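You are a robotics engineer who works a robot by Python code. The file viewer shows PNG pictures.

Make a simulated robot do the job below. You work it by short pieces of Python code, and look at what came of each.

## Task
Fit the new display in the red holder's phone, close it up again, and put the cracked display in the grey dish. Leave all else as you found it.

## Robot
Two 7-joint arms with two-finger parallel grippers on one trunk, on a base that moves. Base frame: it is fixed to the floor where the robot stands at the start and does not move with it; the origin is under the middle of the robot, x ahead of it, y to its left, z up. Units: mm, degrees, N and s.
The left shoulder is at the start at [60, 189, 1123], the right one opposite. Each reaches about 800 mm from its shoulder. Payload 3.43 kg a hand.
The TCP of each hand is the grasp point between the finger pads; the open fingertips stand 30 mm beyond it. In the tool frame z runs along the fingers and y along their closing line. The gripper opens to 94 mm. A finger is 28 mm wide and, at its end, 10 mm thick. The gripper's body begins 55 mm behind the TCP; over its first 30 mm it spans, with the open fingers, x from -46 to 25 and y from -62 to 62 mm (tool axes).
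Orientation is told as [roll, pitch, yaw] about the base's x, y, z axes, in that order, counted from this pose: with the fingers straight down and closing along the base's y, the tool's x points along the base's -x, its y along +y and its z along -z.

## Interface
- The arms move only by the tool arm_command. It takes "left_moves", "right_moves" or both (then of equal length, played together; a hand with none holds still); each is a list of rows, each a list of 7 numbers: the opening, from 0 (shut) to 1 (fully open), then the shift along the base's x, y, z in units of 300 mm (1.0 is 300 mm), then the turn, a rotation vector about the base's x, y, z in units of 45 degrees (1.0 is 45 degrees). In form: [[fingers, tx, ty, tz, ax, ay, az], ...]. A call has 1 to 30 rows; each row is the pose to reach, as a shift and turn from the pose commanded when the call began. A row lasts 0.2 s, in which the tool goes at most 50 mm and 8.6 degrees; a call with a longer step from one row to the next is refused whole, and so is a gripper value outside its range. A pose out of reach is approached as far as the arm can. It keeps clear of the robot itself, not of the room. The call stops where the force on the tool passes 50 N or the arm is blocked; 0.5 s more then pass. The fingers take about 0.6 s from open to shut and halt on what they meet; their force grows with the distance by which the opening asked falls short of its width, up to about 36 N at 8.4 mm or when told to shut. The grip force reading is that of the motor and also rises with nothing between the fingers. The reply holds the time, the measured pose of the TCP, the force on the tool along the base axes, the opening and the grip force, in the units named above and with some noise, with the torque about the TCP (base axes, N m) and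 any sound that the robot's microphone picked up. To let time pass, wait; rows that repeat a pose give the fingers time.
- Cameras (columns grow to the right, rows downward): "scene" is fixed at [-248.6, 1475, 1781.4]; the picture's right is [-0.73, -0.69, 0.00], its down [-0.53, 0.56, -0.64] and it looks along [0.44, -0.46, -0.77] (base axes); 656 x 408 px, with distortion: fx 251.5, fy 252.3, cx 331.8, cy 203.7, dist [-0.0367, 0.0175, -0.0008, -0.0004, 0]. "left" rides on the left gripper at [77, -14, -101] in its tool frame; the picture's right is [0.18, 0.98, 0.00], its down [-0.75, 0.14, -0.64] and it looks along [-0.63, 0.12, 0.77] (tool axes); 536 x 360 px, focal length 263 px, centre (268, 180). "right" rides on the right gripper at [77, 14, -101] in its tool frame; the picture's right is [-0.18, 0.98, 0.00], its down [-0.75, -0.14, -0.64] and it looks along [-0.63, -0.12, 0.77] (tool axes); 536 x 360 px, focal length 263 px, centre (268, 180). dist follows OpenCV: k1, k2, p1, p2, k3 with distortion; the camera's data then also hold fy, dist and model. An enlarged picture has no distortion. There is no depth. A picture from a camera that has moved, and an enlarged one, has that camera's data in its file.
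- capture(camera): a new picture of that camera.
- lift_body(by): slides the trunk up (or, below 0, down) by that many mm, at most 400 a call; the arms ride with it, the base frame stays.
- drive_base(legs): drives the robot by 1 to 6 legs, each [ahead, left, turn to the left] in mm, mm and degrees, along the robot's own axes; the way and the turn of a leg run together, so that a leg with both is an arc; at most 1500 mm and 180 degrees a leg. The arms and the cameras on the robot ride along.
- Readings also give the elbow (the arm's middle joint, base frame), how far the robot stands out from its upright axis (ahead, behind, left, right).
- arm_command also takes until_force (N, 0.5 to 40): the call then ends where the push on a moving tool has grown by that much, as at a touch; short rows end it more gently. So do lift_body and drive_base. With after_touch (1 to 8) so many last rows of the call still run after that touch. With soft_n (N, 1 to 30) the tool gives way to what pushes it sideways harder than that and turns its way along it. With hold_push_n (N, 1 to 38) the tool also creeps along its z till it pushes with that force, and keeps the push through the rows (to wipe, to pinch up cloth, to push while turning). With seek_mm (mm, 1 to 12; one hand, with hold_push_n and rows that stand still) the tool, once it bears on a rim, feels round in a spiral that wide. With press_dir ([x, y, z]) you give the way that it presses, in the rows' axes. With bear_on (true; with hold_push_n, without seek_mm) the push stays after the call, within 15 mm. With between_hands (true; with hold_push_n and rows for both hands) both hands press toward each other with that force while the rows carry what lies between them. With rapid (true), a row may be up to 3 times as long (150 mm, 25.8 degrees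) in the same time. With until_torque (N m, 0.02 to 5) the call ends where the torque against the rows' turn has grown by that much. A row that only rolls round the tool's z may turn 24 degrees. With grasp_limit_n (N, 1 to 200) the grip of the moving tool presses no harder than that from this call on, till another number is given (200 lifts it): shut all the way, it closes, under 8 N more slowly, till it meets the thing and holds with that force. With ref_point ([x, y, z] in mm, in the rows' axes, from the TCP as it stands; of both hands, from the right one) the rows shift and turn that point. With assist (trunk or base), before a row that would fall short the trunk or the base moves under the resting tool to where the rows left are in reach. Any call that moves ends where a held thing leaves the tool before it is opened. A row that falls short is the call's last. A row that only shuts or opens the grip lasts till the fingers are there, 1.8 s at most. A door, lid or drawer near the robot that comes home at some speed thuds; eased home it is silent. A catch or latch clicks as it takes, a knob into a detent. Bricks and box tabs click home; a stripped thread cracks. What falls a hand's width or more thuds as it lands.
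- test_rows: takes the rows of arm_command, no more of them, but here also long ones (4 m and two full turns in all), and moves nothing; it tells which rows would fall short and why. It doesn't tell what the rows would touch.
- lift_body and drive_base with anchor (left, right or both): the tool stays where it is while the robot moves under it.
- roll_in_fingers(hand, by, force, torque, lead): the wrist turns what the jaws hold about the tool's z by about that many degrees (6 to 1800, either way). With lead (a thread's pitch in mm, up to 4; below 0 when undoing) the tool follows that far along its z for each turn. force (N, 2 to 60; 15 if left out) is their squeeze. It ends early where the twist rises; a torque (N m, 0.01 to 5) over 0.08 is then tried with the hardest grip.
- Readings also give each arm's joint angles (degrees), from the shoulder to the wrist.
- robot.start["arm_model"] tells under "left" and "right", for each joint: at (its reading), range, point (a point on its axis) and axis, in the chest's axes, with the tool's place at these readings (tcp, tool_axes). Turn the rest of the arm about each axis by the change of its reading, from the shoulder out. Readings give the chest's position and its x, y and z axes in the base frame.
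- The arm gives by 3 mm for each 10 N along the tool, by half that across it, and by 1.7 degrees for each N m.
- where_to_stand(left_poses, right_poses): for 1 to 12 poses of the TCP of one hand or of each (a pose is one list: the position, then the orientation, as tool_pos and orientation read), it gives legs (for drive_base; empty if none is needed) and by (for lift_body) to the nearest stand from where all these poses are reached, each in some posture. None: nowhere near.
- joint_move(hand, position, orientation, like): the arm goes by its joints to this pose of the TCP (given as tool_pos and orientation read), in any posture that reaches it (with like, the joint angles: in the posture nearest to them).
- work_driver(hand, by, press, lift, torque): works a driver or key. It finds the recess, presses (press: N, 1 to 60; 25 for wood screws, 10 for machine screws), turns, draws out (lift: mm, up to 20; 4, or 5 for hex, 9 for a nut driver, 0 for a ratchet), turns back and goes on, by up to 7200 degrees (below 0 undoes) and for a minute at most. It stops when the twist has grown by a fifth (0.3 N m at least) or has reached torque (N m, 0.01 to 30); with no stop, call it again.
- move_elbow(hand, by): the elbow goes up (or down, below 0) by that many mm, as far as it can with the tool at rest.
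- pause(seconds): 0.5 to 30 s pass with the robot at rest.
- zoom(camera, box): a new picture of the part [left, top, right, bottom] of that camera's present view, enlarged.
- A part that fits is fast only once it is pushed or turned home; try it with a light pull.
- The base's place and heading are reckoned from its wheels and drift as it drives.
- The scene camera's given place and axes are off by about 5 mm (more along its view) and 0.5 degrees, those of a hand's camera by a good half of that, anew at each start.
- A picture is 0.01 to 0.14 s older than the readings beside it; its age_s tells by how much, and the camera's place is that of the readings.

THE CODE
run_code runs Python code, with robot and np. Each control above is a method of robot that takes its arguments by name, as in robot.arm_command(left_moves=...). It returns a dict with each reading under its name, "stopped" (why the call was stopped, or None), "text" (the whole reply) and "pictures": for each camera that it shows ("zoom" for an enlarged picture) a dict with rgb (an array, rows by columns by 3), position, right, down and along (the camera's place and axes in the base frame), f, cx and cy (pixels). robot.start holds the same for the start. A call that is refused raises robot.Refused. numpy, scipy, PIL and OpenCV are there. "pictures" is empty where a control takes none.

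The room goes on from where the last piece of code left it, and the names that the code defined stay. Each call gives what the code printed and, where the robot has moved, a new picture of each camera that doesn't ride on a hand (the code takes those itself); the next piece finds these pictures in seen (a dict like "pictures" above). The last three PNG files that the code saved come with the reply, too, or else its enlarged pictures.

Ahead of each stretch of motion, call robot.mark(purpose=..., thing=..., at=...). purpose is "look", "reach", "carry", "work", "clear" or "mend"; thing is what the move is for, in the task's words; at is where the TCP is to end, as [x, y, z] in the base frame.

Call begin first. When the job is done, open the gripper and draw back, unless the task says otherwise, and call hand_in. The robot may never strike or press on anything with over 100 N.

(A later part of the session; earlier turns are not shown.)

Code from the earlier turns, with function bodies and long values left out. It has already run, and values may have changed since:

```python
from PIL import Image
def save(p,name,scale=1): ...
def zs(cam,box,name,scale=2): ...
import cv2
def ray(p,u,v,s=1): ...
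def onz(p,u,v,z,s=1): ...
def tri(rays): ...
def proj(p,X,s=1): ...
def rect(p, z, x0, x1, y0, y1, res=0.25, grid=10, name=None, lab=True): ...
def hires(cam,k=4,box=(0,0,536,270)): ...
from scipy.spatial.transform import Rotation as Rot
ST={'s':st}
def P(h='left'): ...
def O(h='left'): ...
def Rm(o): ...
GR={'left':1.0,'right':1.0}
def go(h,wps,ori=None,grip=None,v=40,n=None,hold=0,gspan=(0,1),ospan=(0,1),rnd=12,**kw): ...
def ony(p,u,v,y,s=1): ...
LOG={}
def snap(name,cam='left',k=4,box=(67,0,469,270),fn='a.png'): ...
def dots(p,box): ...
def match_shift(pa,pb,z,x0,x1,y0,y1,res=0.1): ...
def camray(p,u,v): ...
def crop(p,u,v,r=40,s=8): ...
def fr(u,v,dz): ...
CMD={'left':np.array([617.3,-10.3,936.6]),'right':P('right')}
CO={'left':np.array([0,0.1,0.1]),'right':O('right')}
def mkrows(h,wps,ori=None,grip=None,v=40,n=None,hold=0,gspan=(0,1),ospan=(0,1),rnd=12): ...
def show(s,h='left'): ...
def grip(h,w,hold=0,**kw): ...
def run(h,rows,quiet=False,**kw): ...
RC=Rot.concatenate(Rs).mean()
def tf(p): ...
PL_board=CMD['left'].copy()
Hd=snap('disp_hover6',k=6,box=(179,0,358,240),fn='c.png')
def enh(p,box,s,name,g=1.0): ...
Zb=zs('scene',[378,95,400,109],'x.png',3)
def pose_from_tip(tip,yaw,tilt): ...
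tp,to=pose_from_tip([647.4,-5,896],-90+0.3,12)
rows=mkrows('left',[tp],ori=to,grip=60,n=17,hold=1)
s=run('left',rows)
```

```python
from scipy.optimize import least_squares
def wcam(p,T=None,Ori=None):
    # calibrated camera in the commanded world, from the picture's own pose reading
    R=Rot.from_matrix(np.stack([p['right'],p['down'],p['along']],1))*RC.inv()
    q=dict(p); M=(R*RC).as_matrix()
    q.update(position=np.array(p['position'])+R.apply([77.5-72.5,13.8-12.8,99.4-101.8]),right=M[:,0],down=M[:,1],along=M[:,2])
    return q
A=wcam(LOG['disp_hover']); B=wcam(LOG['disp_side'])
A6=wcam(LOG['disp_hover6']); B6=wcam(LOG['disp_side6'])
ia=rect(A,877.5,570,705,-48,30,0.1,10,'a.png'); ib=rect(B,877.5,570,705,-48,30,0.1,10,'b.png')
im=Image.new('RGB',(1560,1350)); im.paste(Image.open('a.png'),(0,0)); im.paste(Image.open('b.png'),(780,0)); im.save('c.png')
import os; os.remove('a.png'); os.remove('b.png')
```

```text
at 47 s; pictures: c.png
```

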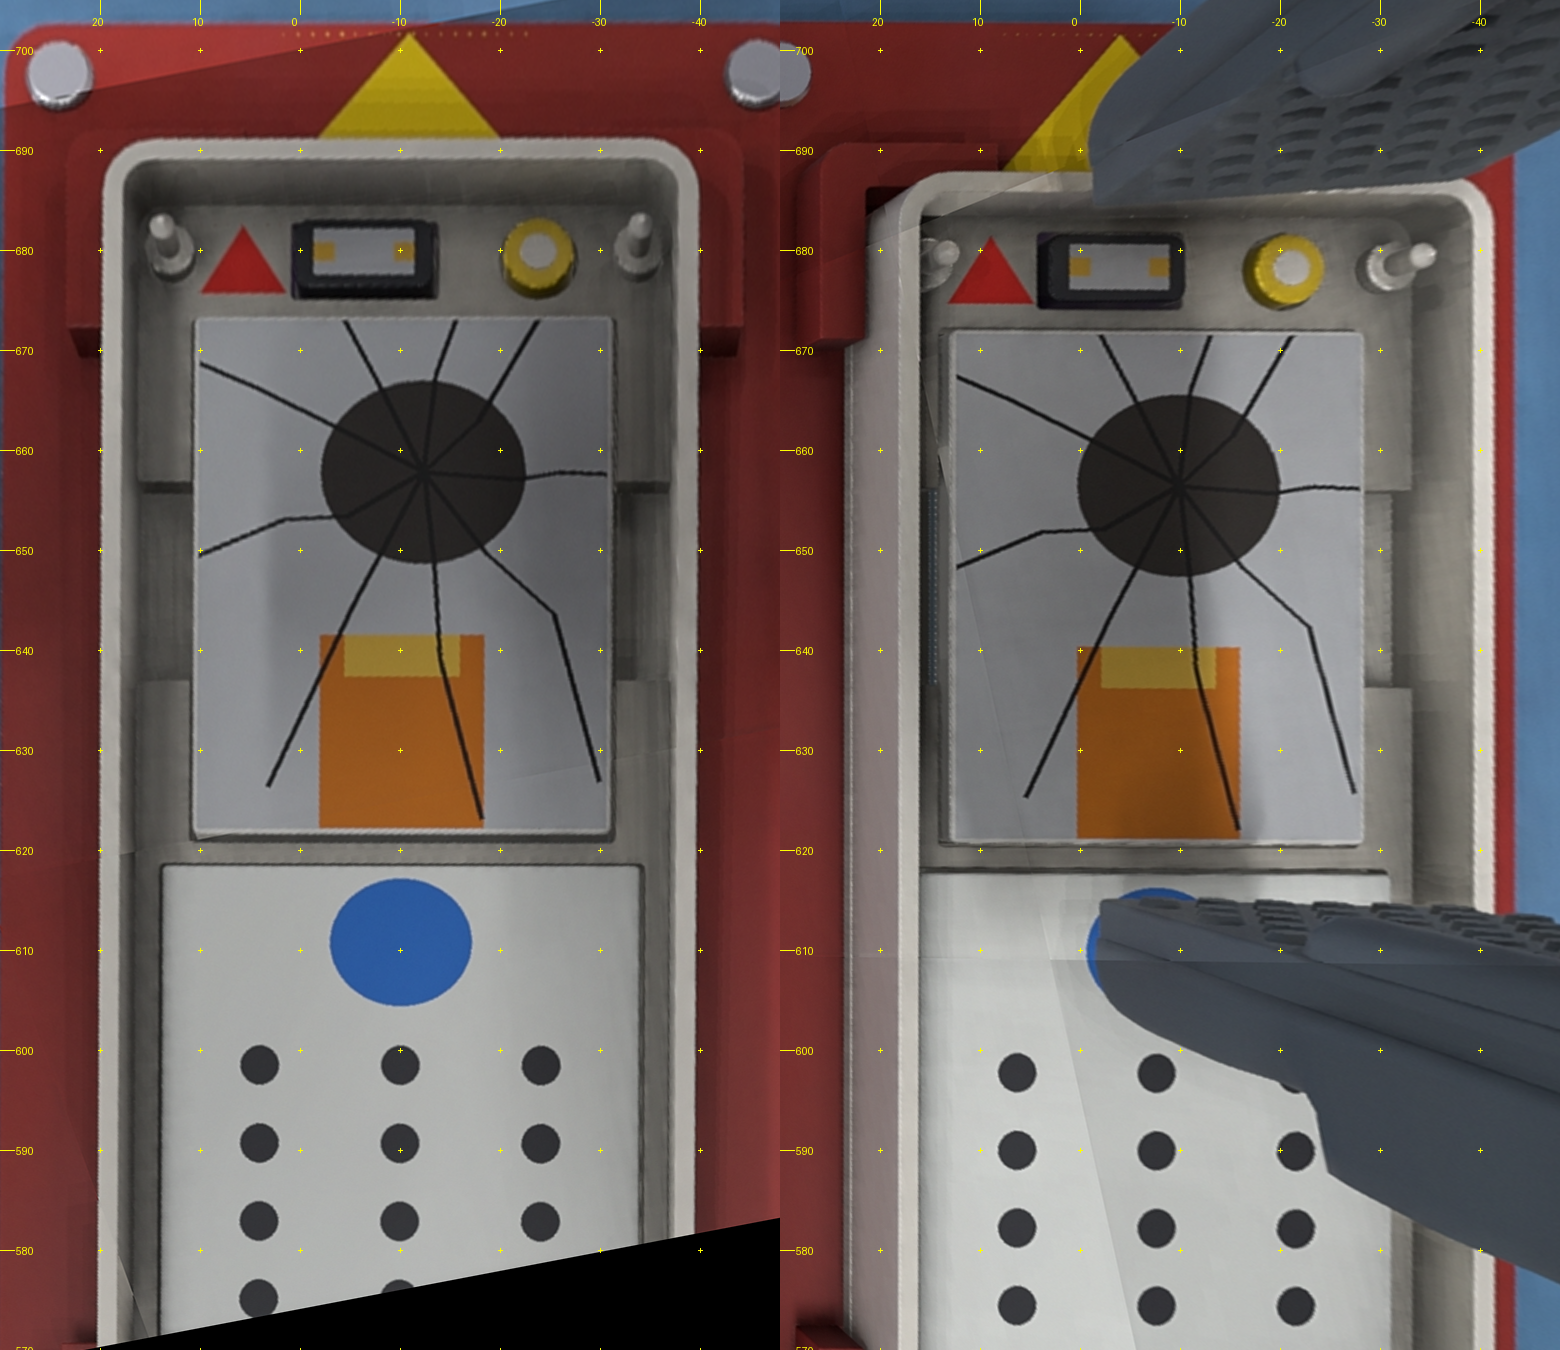

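```python
def feat(pa,pb,x,y,z,h=3.0,res=0.05,dx=-1.2,dy=2.4,m=1.6):
    a=rect(pa,z,x-h,x+h,y-h,y+h,res).astype(np.float32)
    b=rect(pb,z,x+dx-h-m,x+dx+h+m,y+dy-h-m,y+dy+h+m,res).astype(np.float32)
    def nm(i):
        g=np.log(i+8); g=cv2.GaussianBlur(g,(0,0),2); gx=cv2.Sobel(g,cv2.CV_32F,1,0); gy=cv2.Sobel(g,cv2.CV_32F,0,1); return gx,gy
    ax,ay=nm(a); bx,by=nm(b)
    r=cv2.matchTemplate(bx,ax,cv2.TM_CCORR)+cv2.matchTemplate(by,ay,cv2.TM_CCORR)
    j,i=np.unravel_index(r.argmax(),r.shape)
    if 0<j<r.shape[0]-1 and 0<i<r.shape[1]-1:
        jj=j+0.5*(r[j-1,i]-r[j+1,i])/(r[j-1,i]-2*r[j,i]+r[j+1,i]); ii=i+0.5*(r[j,i-1]-r[j,i+1])/(r[j,i-1]-2*r[j,i]+r[j,i+1])
    else: jj,ii=j,i
    xb=x+dx+m-jj*res; yb=y+dy+m-ii*res
    return proj(pa,[x,y,z]),proj(pb,[xb,yb,z])
F={'key':[(598.5,4.1),(598.5,-10),(590.7,4.1),(590.7,-10),(590.7,-24),(583,4.1),(583,-10),(583,-24)],
   'dis':[(641,-3),(640,-16.5),(626.8,3),(627.5,-29.7),(643.6,-25.4),(657.5,-22),(662.5,-3.5),(666.5,-13.5),(653,1),(649.5,-8.5)],
   'tri':[(678.5,5.7)],'ear':[(680,-2.3),(680,-10.3)],'led':[(679.9,-23.7)]}
obs=[]
for g,L in F.items():
    for x,y in L:
        h={'tri':4,'ear':1.6,'led':2.2}.get(g,2.6)
        ua,ub=feat(A,B,x,y,877.5,h=h); obs.append((g,x,y,ua,ub))
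def adj(p,v):
    q=dict(p); R=Rot.from_rotvec(v[3:6],degrees=True)
    q.update(position=p['position']+v[:3],right=R.apply(p['right']),down=R.apply(p['down']),along=R.apply(p['along'])); return q
gs=list(F)
def res(v):
    a=adj(A,v[:6]); b=adj(B,v[6:12]); r=[]
    for g,x,y,ua,ub in obs:
        z=v[12+gs.index(g)]; r+=list((onz(a,*ua,z)-onz(b,*ub,z))[:2]/0.03)
    r+=list(v[:3]/0.7)+list(v[3:6]/0.2)+list(v[6:9]/0.7)+list(v[9:12]/0.2)
    return np.array(r)
o=least_squares(res,np.r_[np.zeros(12),[876]*len(gs)],loss='soft_l1')
print(o.x[:12],dict(zip(gs,o.x[12:].round(2))),np.abs(o.fun).max())
a=adj(A,o.x[:6]); b=adj(B,o.x[6:12])
for g,x,y,ua,ub in obs:
    X,e=tri([ray(a,*ua),ray(b,*ub)]); print(g,X,round(e[0],3))
VA,VB=o.x[:6].copy(),o.x[6:12].copy()
enh(LOG['disp_side6'],(470,40,790,220),5,'a.png',0.7)
enh(LOG['disp_side6'],(900,130,1260,400),4,'b.png',0.7)
```

```text
[-0.15  0.26 -0.57  0.36 -0.05  0.01  0.15 -0.26  0.57 -0.18 -0.27  0.02] {'key': np.float64(877.65), 'dis': np.float64(877.83), 'tri': np.float64(876.7), 'ear': np.float64(877.84), 'led': np.float64(877.88)} 45.85286884775618
key [598.36   5.32 877.65] 0.002
key [598.34  -8.74 877.65] 0.004
key [590.58   5.32 877.64] 0.001
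key [590.57  -8.74 877.65] 0.001
key [590.55 -22.68 877.66] 0.003
key [582.91   5.32 877.65] 0.006
key [582.9   -8.74 877.66] 0.003
key [582.88 -22.68 877.66] 0.003
dis [640.63  -1.77 877.82] 0.006
dis [639.6  -15.22 877.85] 0.008
dis [626.5    4.21 877.84] 0.004
dis [628.03 -28.62 876.77] 0.499
dis [643.11 -24.07 877.91] 0.011
dis [657.   -20.69 877.82] 0.005
dis [662.09  -2.26 877.79] 0.01
dis [666.04 -12.23 877.81] 0.022
dis [652.61   2.22 877.83] 0.002
dis [649.05  -7.24 877.85] 0.018
tri [678.83   7.1  876.7 ] 0.001
ear [679.47  -1.07 877.86] 0.002
ear [679.47  -9.04 877.82] 0.001
led [679.26 -22.37 877.88] 0.006
at 47 s; pictures: a.png, b.png
```

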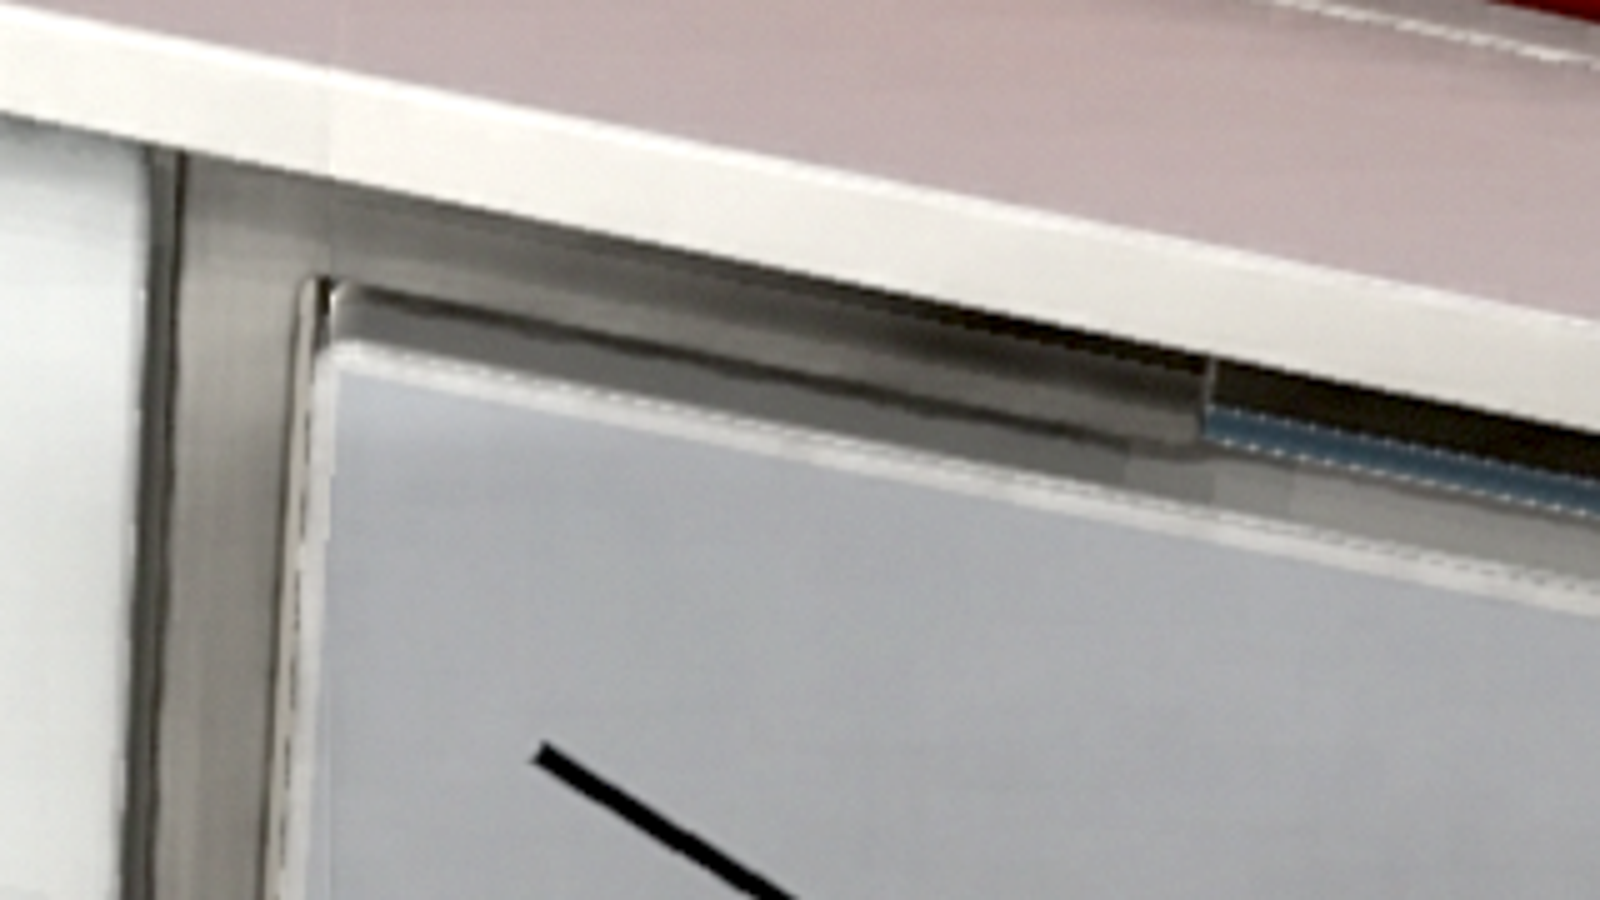

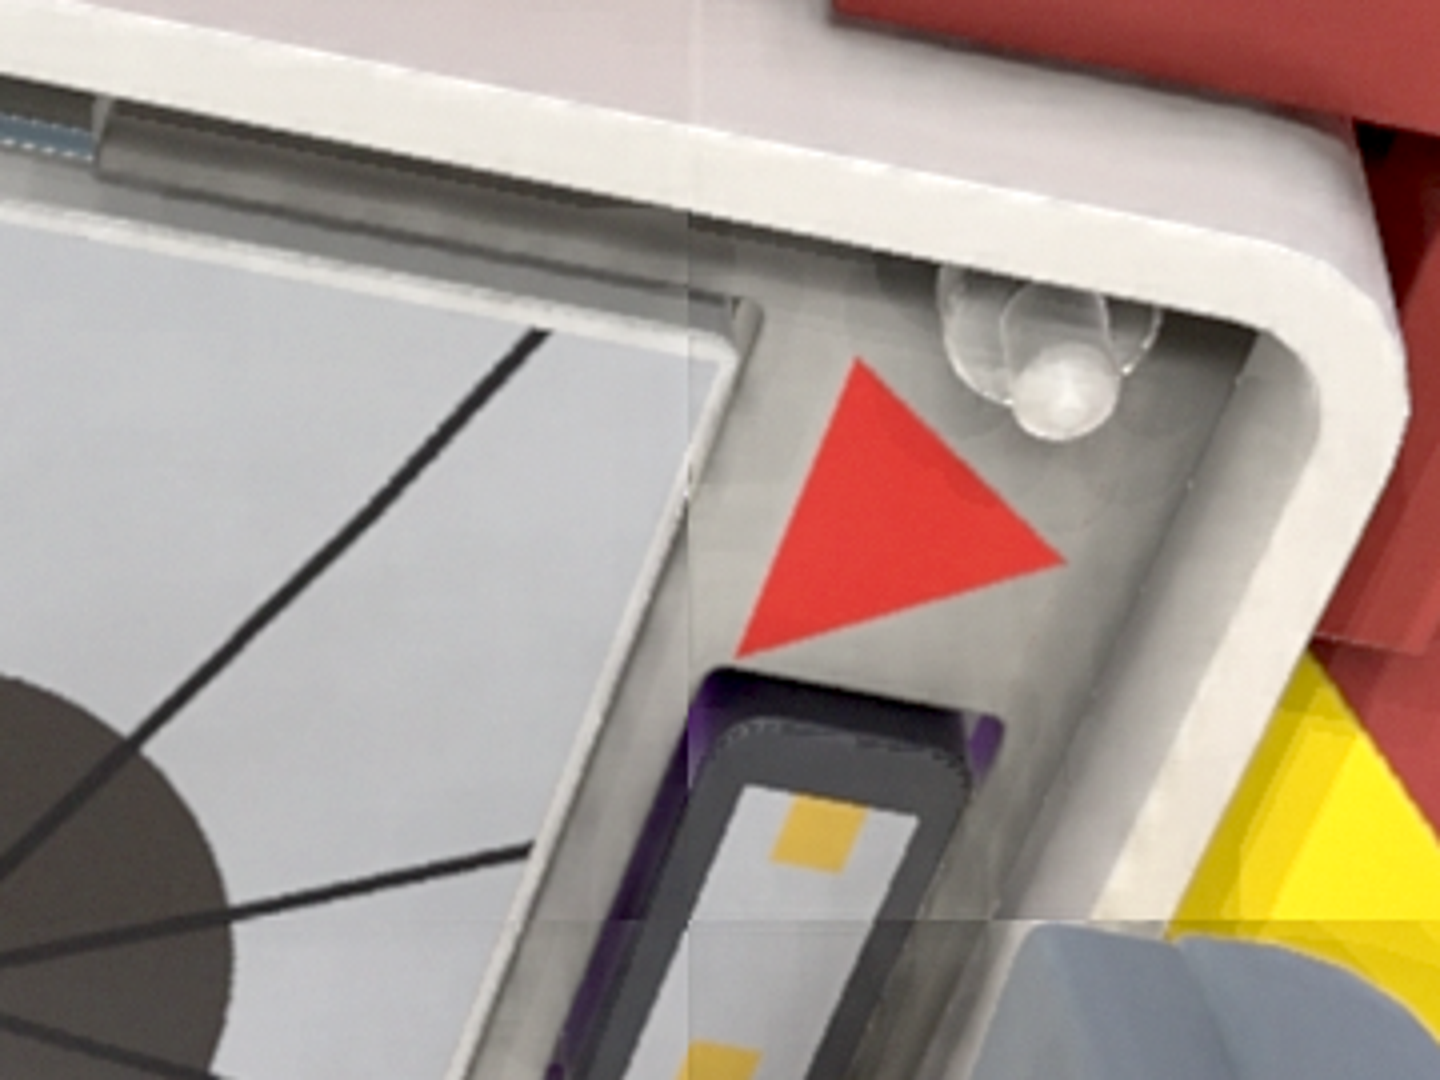

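```python
Bq=adj(B6,VB); Aq=adj(A6,VA)
rect(Bq,877.75,612,690,-36,22,0.05,2,'a.png')
def tippose(q):
    R=Rot.from_matrix(np.stack([q['right'],q['down'],q['along']],1))*RC.inv()
    return q['position']+R.apply([72.5,12.8,-129.4]),R
t,R=tippose(Bq); print(t,R.as_euler('xyz',degrees=True))
for sy in (-1,1): print('low corner',t+R.apply([-13.5,sy*30,0]),'high',t+R.apply([13.5,sy*30,0]))
q=tf(LOG['disp_side6'])
rect(q,0,-20,20,-45,45,0.05,5,'b.png');
```

```text
[649.22  -4.58 895.53] [ -0.29 -12.2  -89.59]
low corner [619.13   8.43 892.83] high [619.32 -17.96 898.54]
low corner [679.12   8.8  892.53] high [679.32 -17.59 898.24]
at 47 s; pictures: a.png, b.png
```

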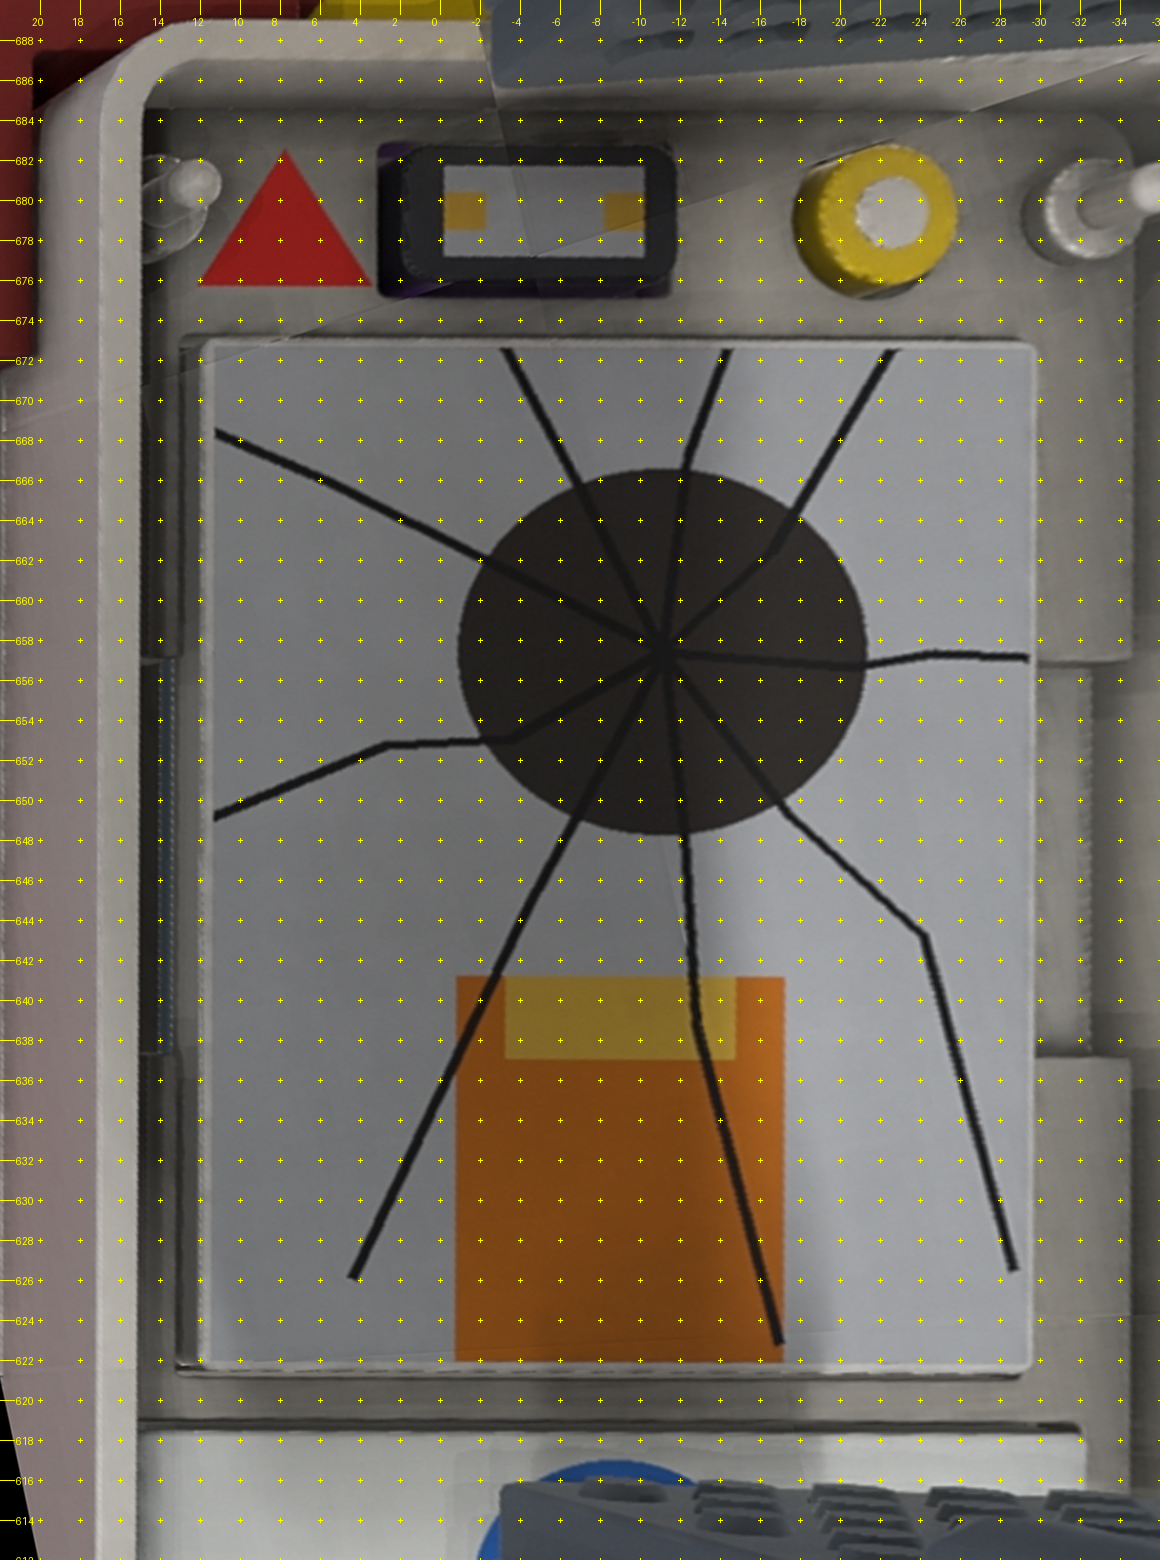

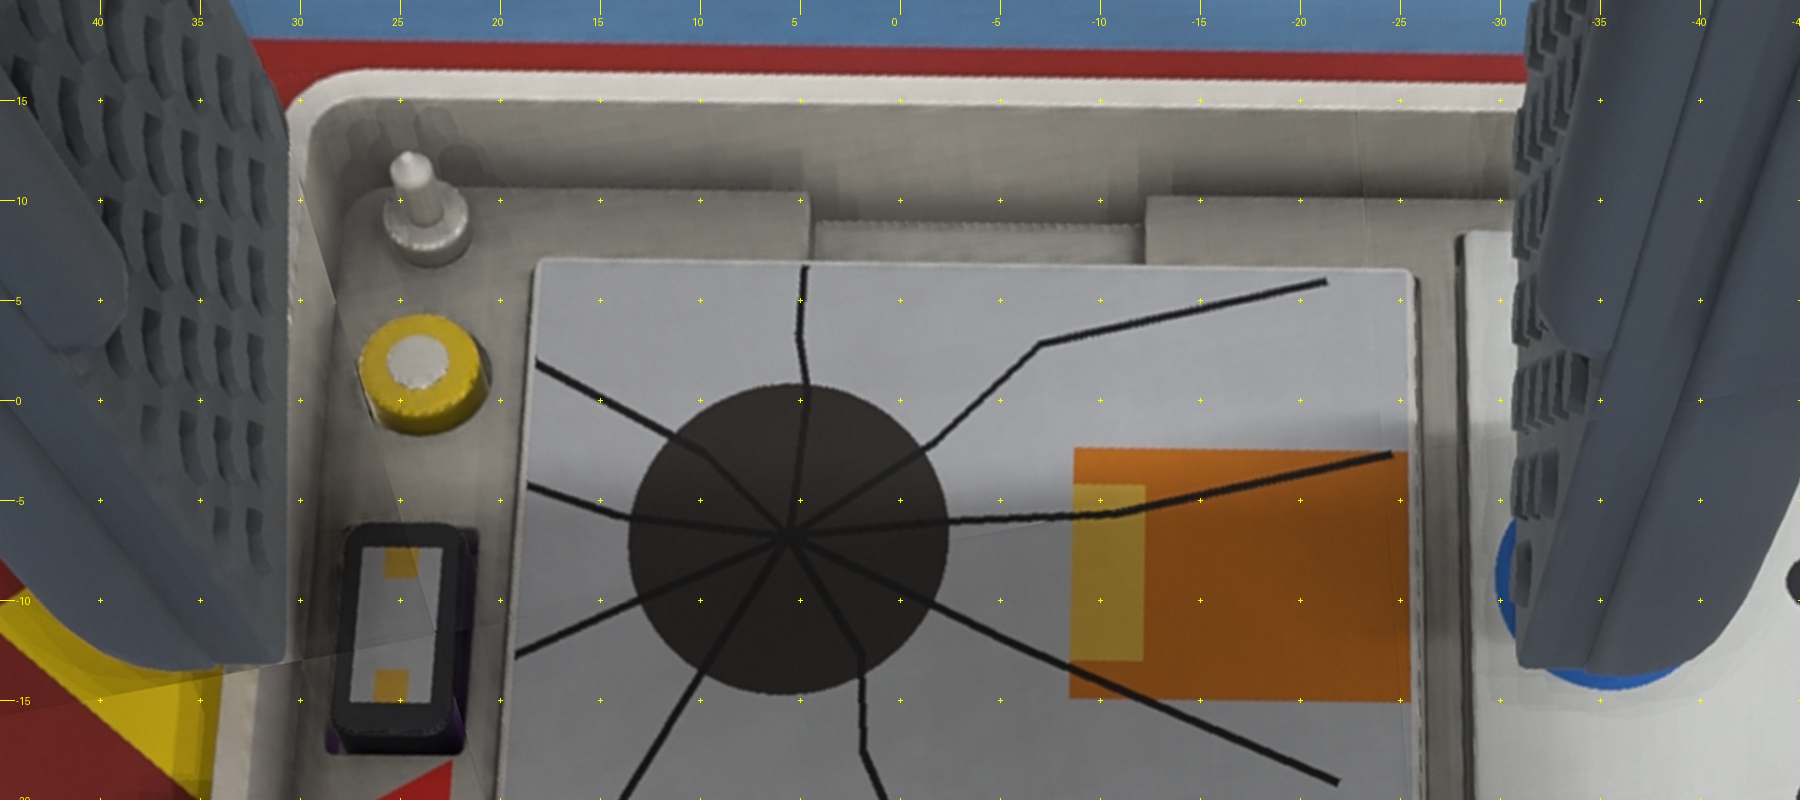

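```python
def go_tip(cur,tgt_t,tgt_R,**kw):
    t,R=cur
    dR=tgt_R*R.inv()
    dT=(np.array(tgt_t)+tgt_R.apply([0,0,30.]))-(t+R.apply([0,0,30.]))
    print('shift',dT,'turn',dR.as_rotvec(degrees=True))
    return go('left',[CMD['left']+dT],ori=(dR*Rm(CO['left'])).as_euler('xyz',degrees=True),**kw)
Rg=Rot.from_euler('y',-0.45,degrees=True)*Rot.from_euler('z',-0.25,degrees=True)*Rot.from_euler('x',-12,degrees=True)*Rot.from_euler('z',-90,degrees=True)
robot.mark(purpose='reach',thing='cracked display',at=[646,2.8,909.5])
go_tip(tippose(Bq),[647.7,-3.2,883.0],Rg,grip=52.5,n=4,hold=1)
H=snap('disp_pre')
Hs=snap('disp_pre6',k=6,box=(134,60,402,240),fn='b.png')
rect(adj(B,VB),876,535,715,-62,45,0.125,10,'c.png');
```

```text
shift [ -1.83   1.28 -12.51] turn [ 0.2  -0.74 -0.6 ]
t 47.6 left pos [646.4, 2.6, 911.9] ori [0.6, -11.7, -90.3] F [-0.4, -0.1, -0.7] T [-0.03, -0.01, -0.01] w 52.0 gf 0.0 stopped None | cmd [645.54   2.51 912.83] [  0.75 -11.8  -90.46]
disp_pre cam [632.2  99.3 995.9] rel [-77.58 -13.64 102.  ]
disp_pre6 cam [632.2  99.3 995.9] rel [-77.58 -13.64 102.  ]
at 48 s; pictures: scene, a.png, b.png, c.png
```

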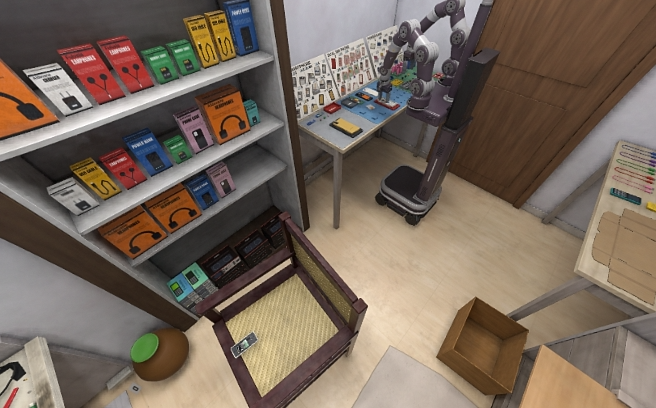

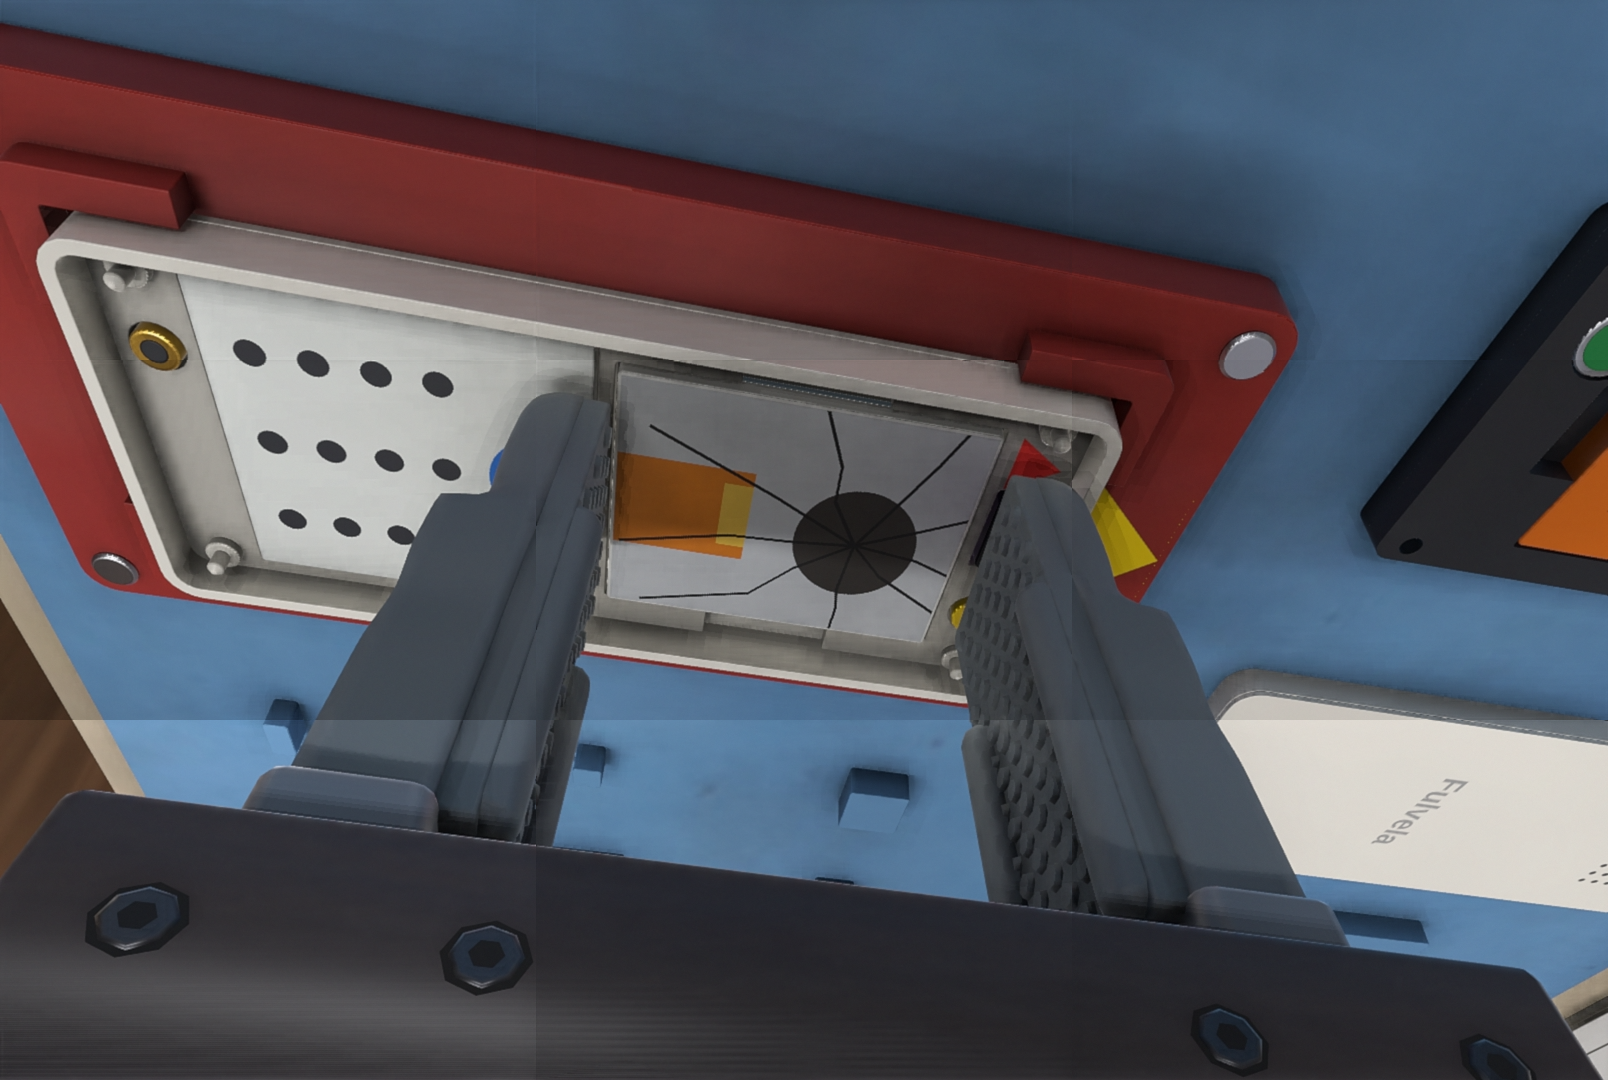

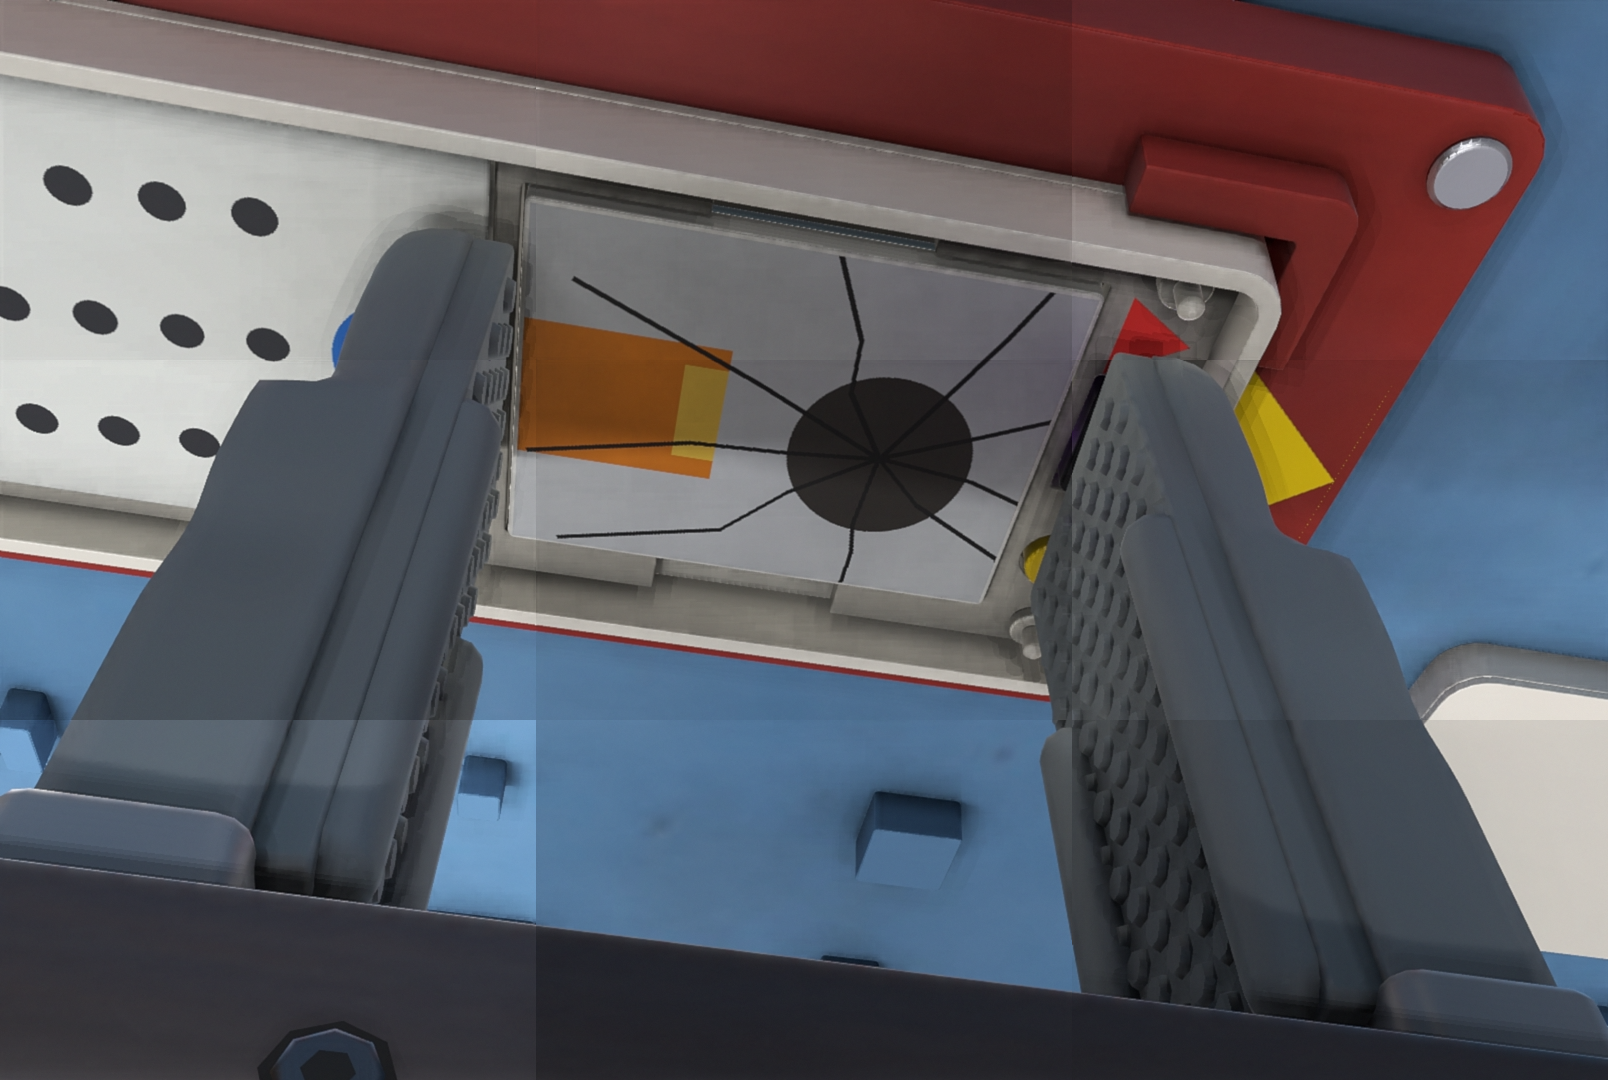

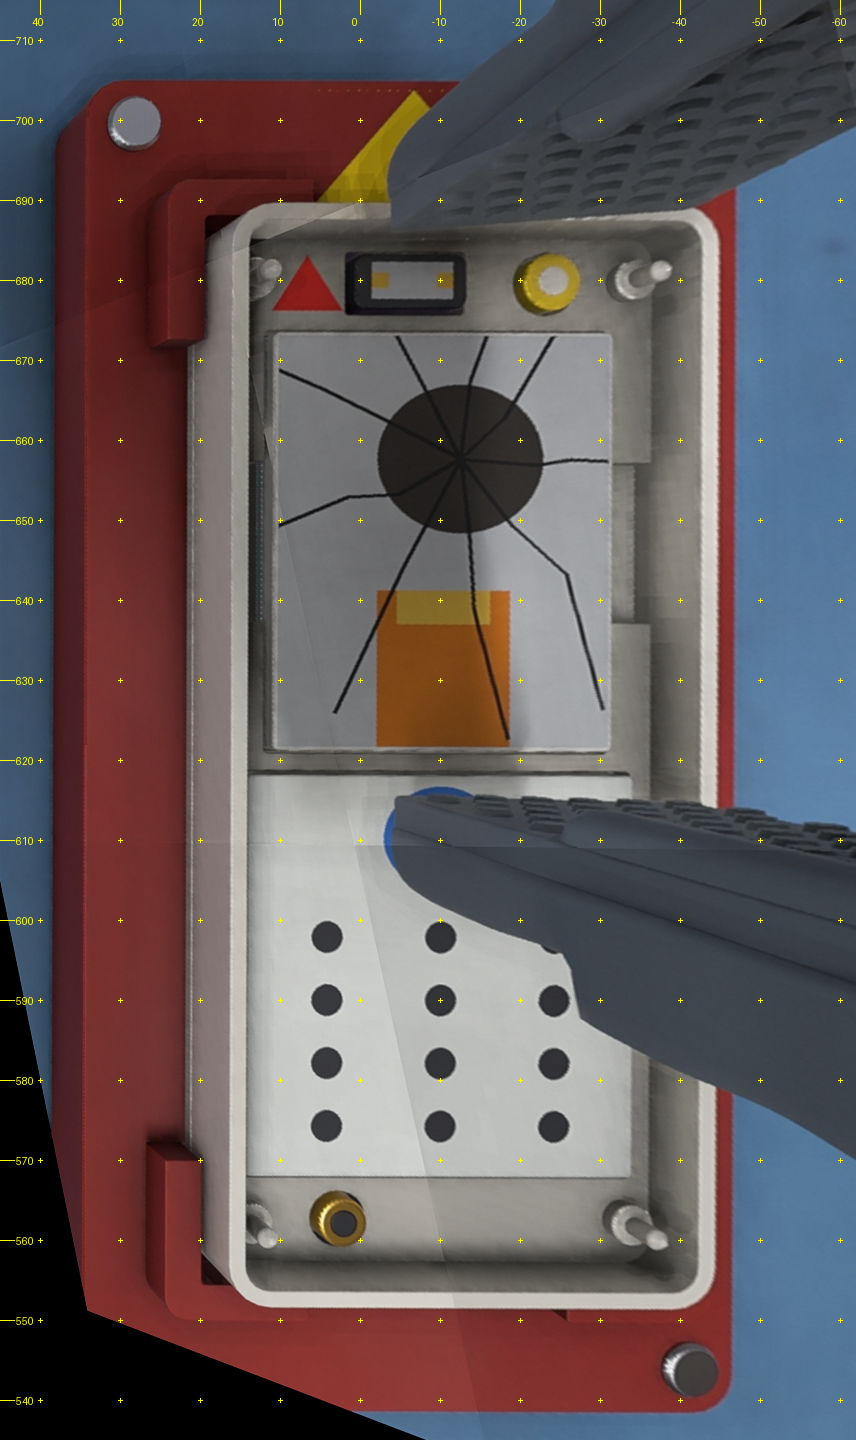

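```python
def grad(i):
    g=np.log(i.astype(np.float32)+10); g=cv2.GaussianBlur(g,(0,0),1.6)
    return np.concatenate([cv2.Sobel(g,cv2.CV_32F,1,0).mean(2,keepdims=True),cv2.Sobel(g,cv2.CV_32F,0,1).mean(2,keepdims=True),
                           cv2.Sobel(g[...,0]-g[...,2],cv2.CV_32F,1,0)[...,None],cv2.Sobel(g[...,0]-g[...,2],cv2.CV_32F,0,1)[...,None]],2)
def mshift(ref,q,X,h,m,res=0.08):
    x,y,z=X; nh=int(h/res); nm=int(m/res); h=nh*res; m=nm*res
    a=grad(rect(ref,z,x-h+1e-6,x+h,y-h+1e-6,y+h,res)); b=grad(rect(q,z,x-h-m+1e-6,x+h+m,y-h-m+1e-6,y+h+m,res))
    r=cv2.matchTemplate(b,a,cv2.TM_CCORR_NORMED); j,i=np.unravel_index(r.argmax(),r.shape); sc=r.max()
    if not(0<j<r.shape[0]-1 and 0<i<r.shape[1]-1): return None,0
    jj=j+0.5*(r[j-1,i]-r[j+1,i])/(r[j-1,i]-2*r[j,i]+r[j+1,i]); ii=i+0.5*(r[j,i-1]-r[j,i+1])/(r[j,i-1]-2*r[j,i]+r[j,i+1])
    return np.array([m-jj*res,m-ii*res,0]),sc
def locate(ref,q,feats,m0=2.8,verbose=True,thr=0.7):
    for it,m in enumerate((m0,0.8,0.5)):
        ob=[]
        for X,h in feats:
            d,sc=mshift(ref,q,X,h,m)
            if sc>thr: ob.append((np.array(X,float),proj(q,np.array(X)+d)))
        def r(v):
            a=adj(q,v); return np.r_[np.concatenate([(proj(a,X)-u)/0.4 for X,u in ob]),v[:3]/3,v[3:]/0.6]
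        o=least_squares(r,np.zeros(6),loss='soft_l1'); q=adj(q,o.x)
    if verbose: print('located with',len(ob),'of',len(feats),'rms px',np.round(np.sqrt(np.mean(o.fun[:-6]**2))*0.4,2))
    return q
REFB=adj(B,VB)
F_fix=[((698.4,30.4,873),4.2),((545.7,-38.3,873),4.2),((562.6,3.7,877.8),3.5),((556.5,18,882.7),3),((556.5,-36,882.7),3),((686,17.5,882.7),2.5),((672,23,876),3),((570,23,876),3),((657,-33,876.6),2),((637,-33,876.6),2),((690.5,24,876),3),((702,32,872),3.5)]
F_key=[((x,y,877.65),2.6) for x in (598.35,590.57,582.9,575.15) for y in (5.32,-8.74,-22.68) if not(x>595 and y<-20)]
F_dis=[((x,y,877.83),2.6) for x,y in [(640.6,-1.8),(639.6,-15.2),(626.5,4.2),(643.1,-24),(657,-20.7),(662,-2.3),(666,-12.2),(652.6,2.2),(649,-7.2)]]
def report(q,w):
    t,R=tippose(q); print('tip',t,'eul',R.as_euler('xyz',degrees=True))
    print(' near low',t+R.apply([-13.5,-w/2,0]),' far low',t+R.apply([-13.5,w/2,0])); return t,R
q=locate(REFB,wcam(LOG['disp_pre']),F_fix+F_key+F_dis); report(q,52.0)
q2=locate(REFB,wcam(LOG['disp_pre']),F_fix); report(q2,52.0)
Qpre=q
qt=tf(LOG['disp_pre6']); rect(qt,0,-18,0,-35,35,0.04,1,'b.png');
```

```text
located with 32 of 32 rms px 0.48
tip [647.81  -4.08 883.77] eul [  0.65 -11.87 -90.25]
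 near low [621.87   9.18 880.7 ]  far low [673.87   9.07 881.28]
located with 12 of 12 rms px 0.75
tip [647.82  -4.09 883.79] eul [  0.65 -11.88 -90.25]
 near low [621.88   9.18 880.73]  far low [673.88   9.07 881.3 ]
at 48 s; pictures: b.png
```

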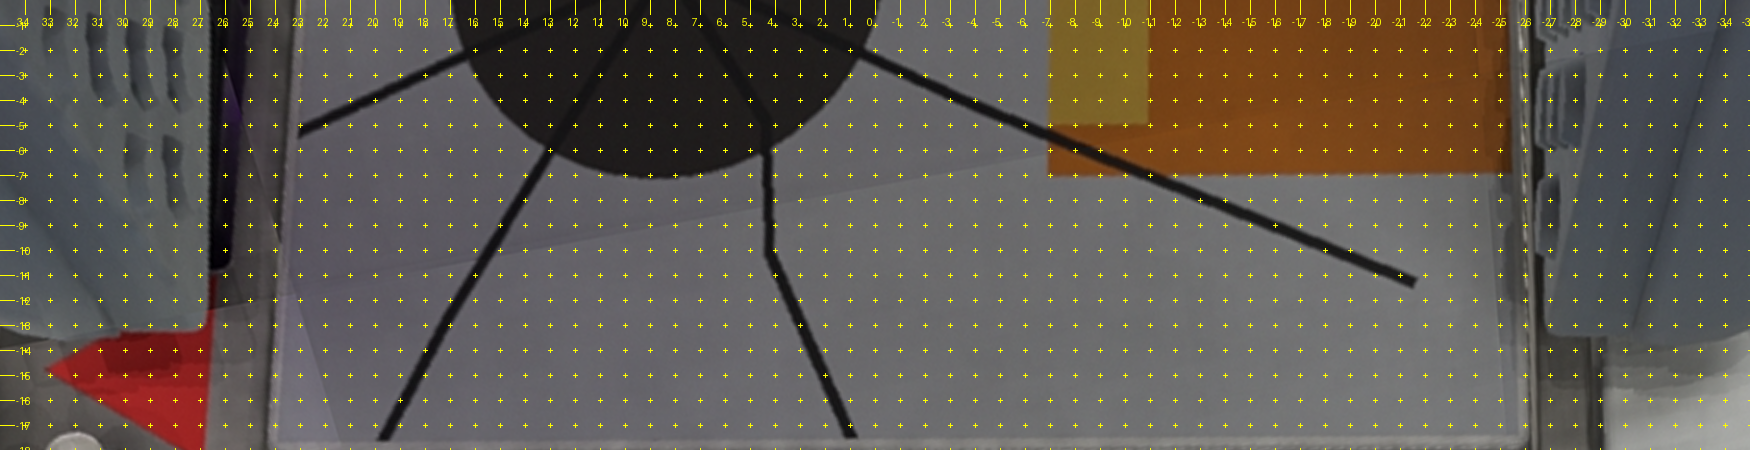

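```python
c=CMD['left'].copy(); C_pre=c.copy()
robot.mark(purpose='work',thing='cracked display',at=(c+[-0.27,0.5,-7.8]).tolist())
rows=[[GR['left']]+list(np.array(d)/300)+[0,0,0] for d in [(-0.2,0.6,-1),(-0.27,0.9,-2.2),(-0.27,0.9,-3.2),(-0.27,0.8,-4.5),(-0.27,0.65,-6),(-0.27,0.5,-7.3),(-0.27,0.5,-7.8),(-0.27,0.5,-7.8),(-0.27,0.5,-7.8)]]
run('left',rows)
H=snap('disp_press',fn=None)
Hs=snap('disp_press6',k=6,box=(134,60,402,180),fn='b.png')
def guess(p,last,lastq):
    # carry the last correction over to a new reading
    return wcam(p)
q=locate(REFB,wcam(H),F_fix); report(q,ST['s']['left_grip_width']); Qpress=q
for nm,Fs in (('key',F_key),('dis',F_dis)):
    print(nm,[np.round(mshift(REFB,q,X,h,1.2)[0][:2],2).tolist() for X,h in Fs if mshift(REFB,q,X,h,1.2)[1]>0.6])
enh(Hs,(380,180,640,360),6,'a.png',0.7)
```

```text
t 49.5 left pos [646.3, 3.5, 909.1] ori [0.2, -12.0, -90.6] F [1.7, -0.8, 11.4] T [0.07, 0.31, 0.04] w 52.2 gf 0.1 stopped None | cmd [645.27   3.01 905.03] [  0.75 -11.8  -90.46]
disp_press cam [632.7 102.3 991.6] rel [-79.34 -14.28 101.26]
disp_press6 cam [632.7 102.3 991.6] rel [-79.34 -14.28 101.26]
located with 11 of 12 rms px 0.55
tip [647.24  -2.32 879.99] eul [  0.39 -12.19 -90.59]
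 near low [621.27  11.11 876.97]  far low [673.47  10.65 877.32]
key [[0.02, 0.01], [-0.01, 0.0], [0.02, 0.01], [0.01, -0.01], [-0.02, -0.04], [0.03, 0.01], [0.02, -0.01], [-0.0, -0.05], [0.04, 0.01], [0.02, -0.01], [-0.0, -0.05]]
dis [[-0.01, -0.24], [-0.01, -0.26], [-0.09, -0.17], [0.01, -0.25], [-0.03, -0.31], [-0.01, -0.25], [-0.01, -0.3], [-0.01, -0.27], [-0.03, -0.25]]
at 50 s; pictures: scene, b.png, a.png
```

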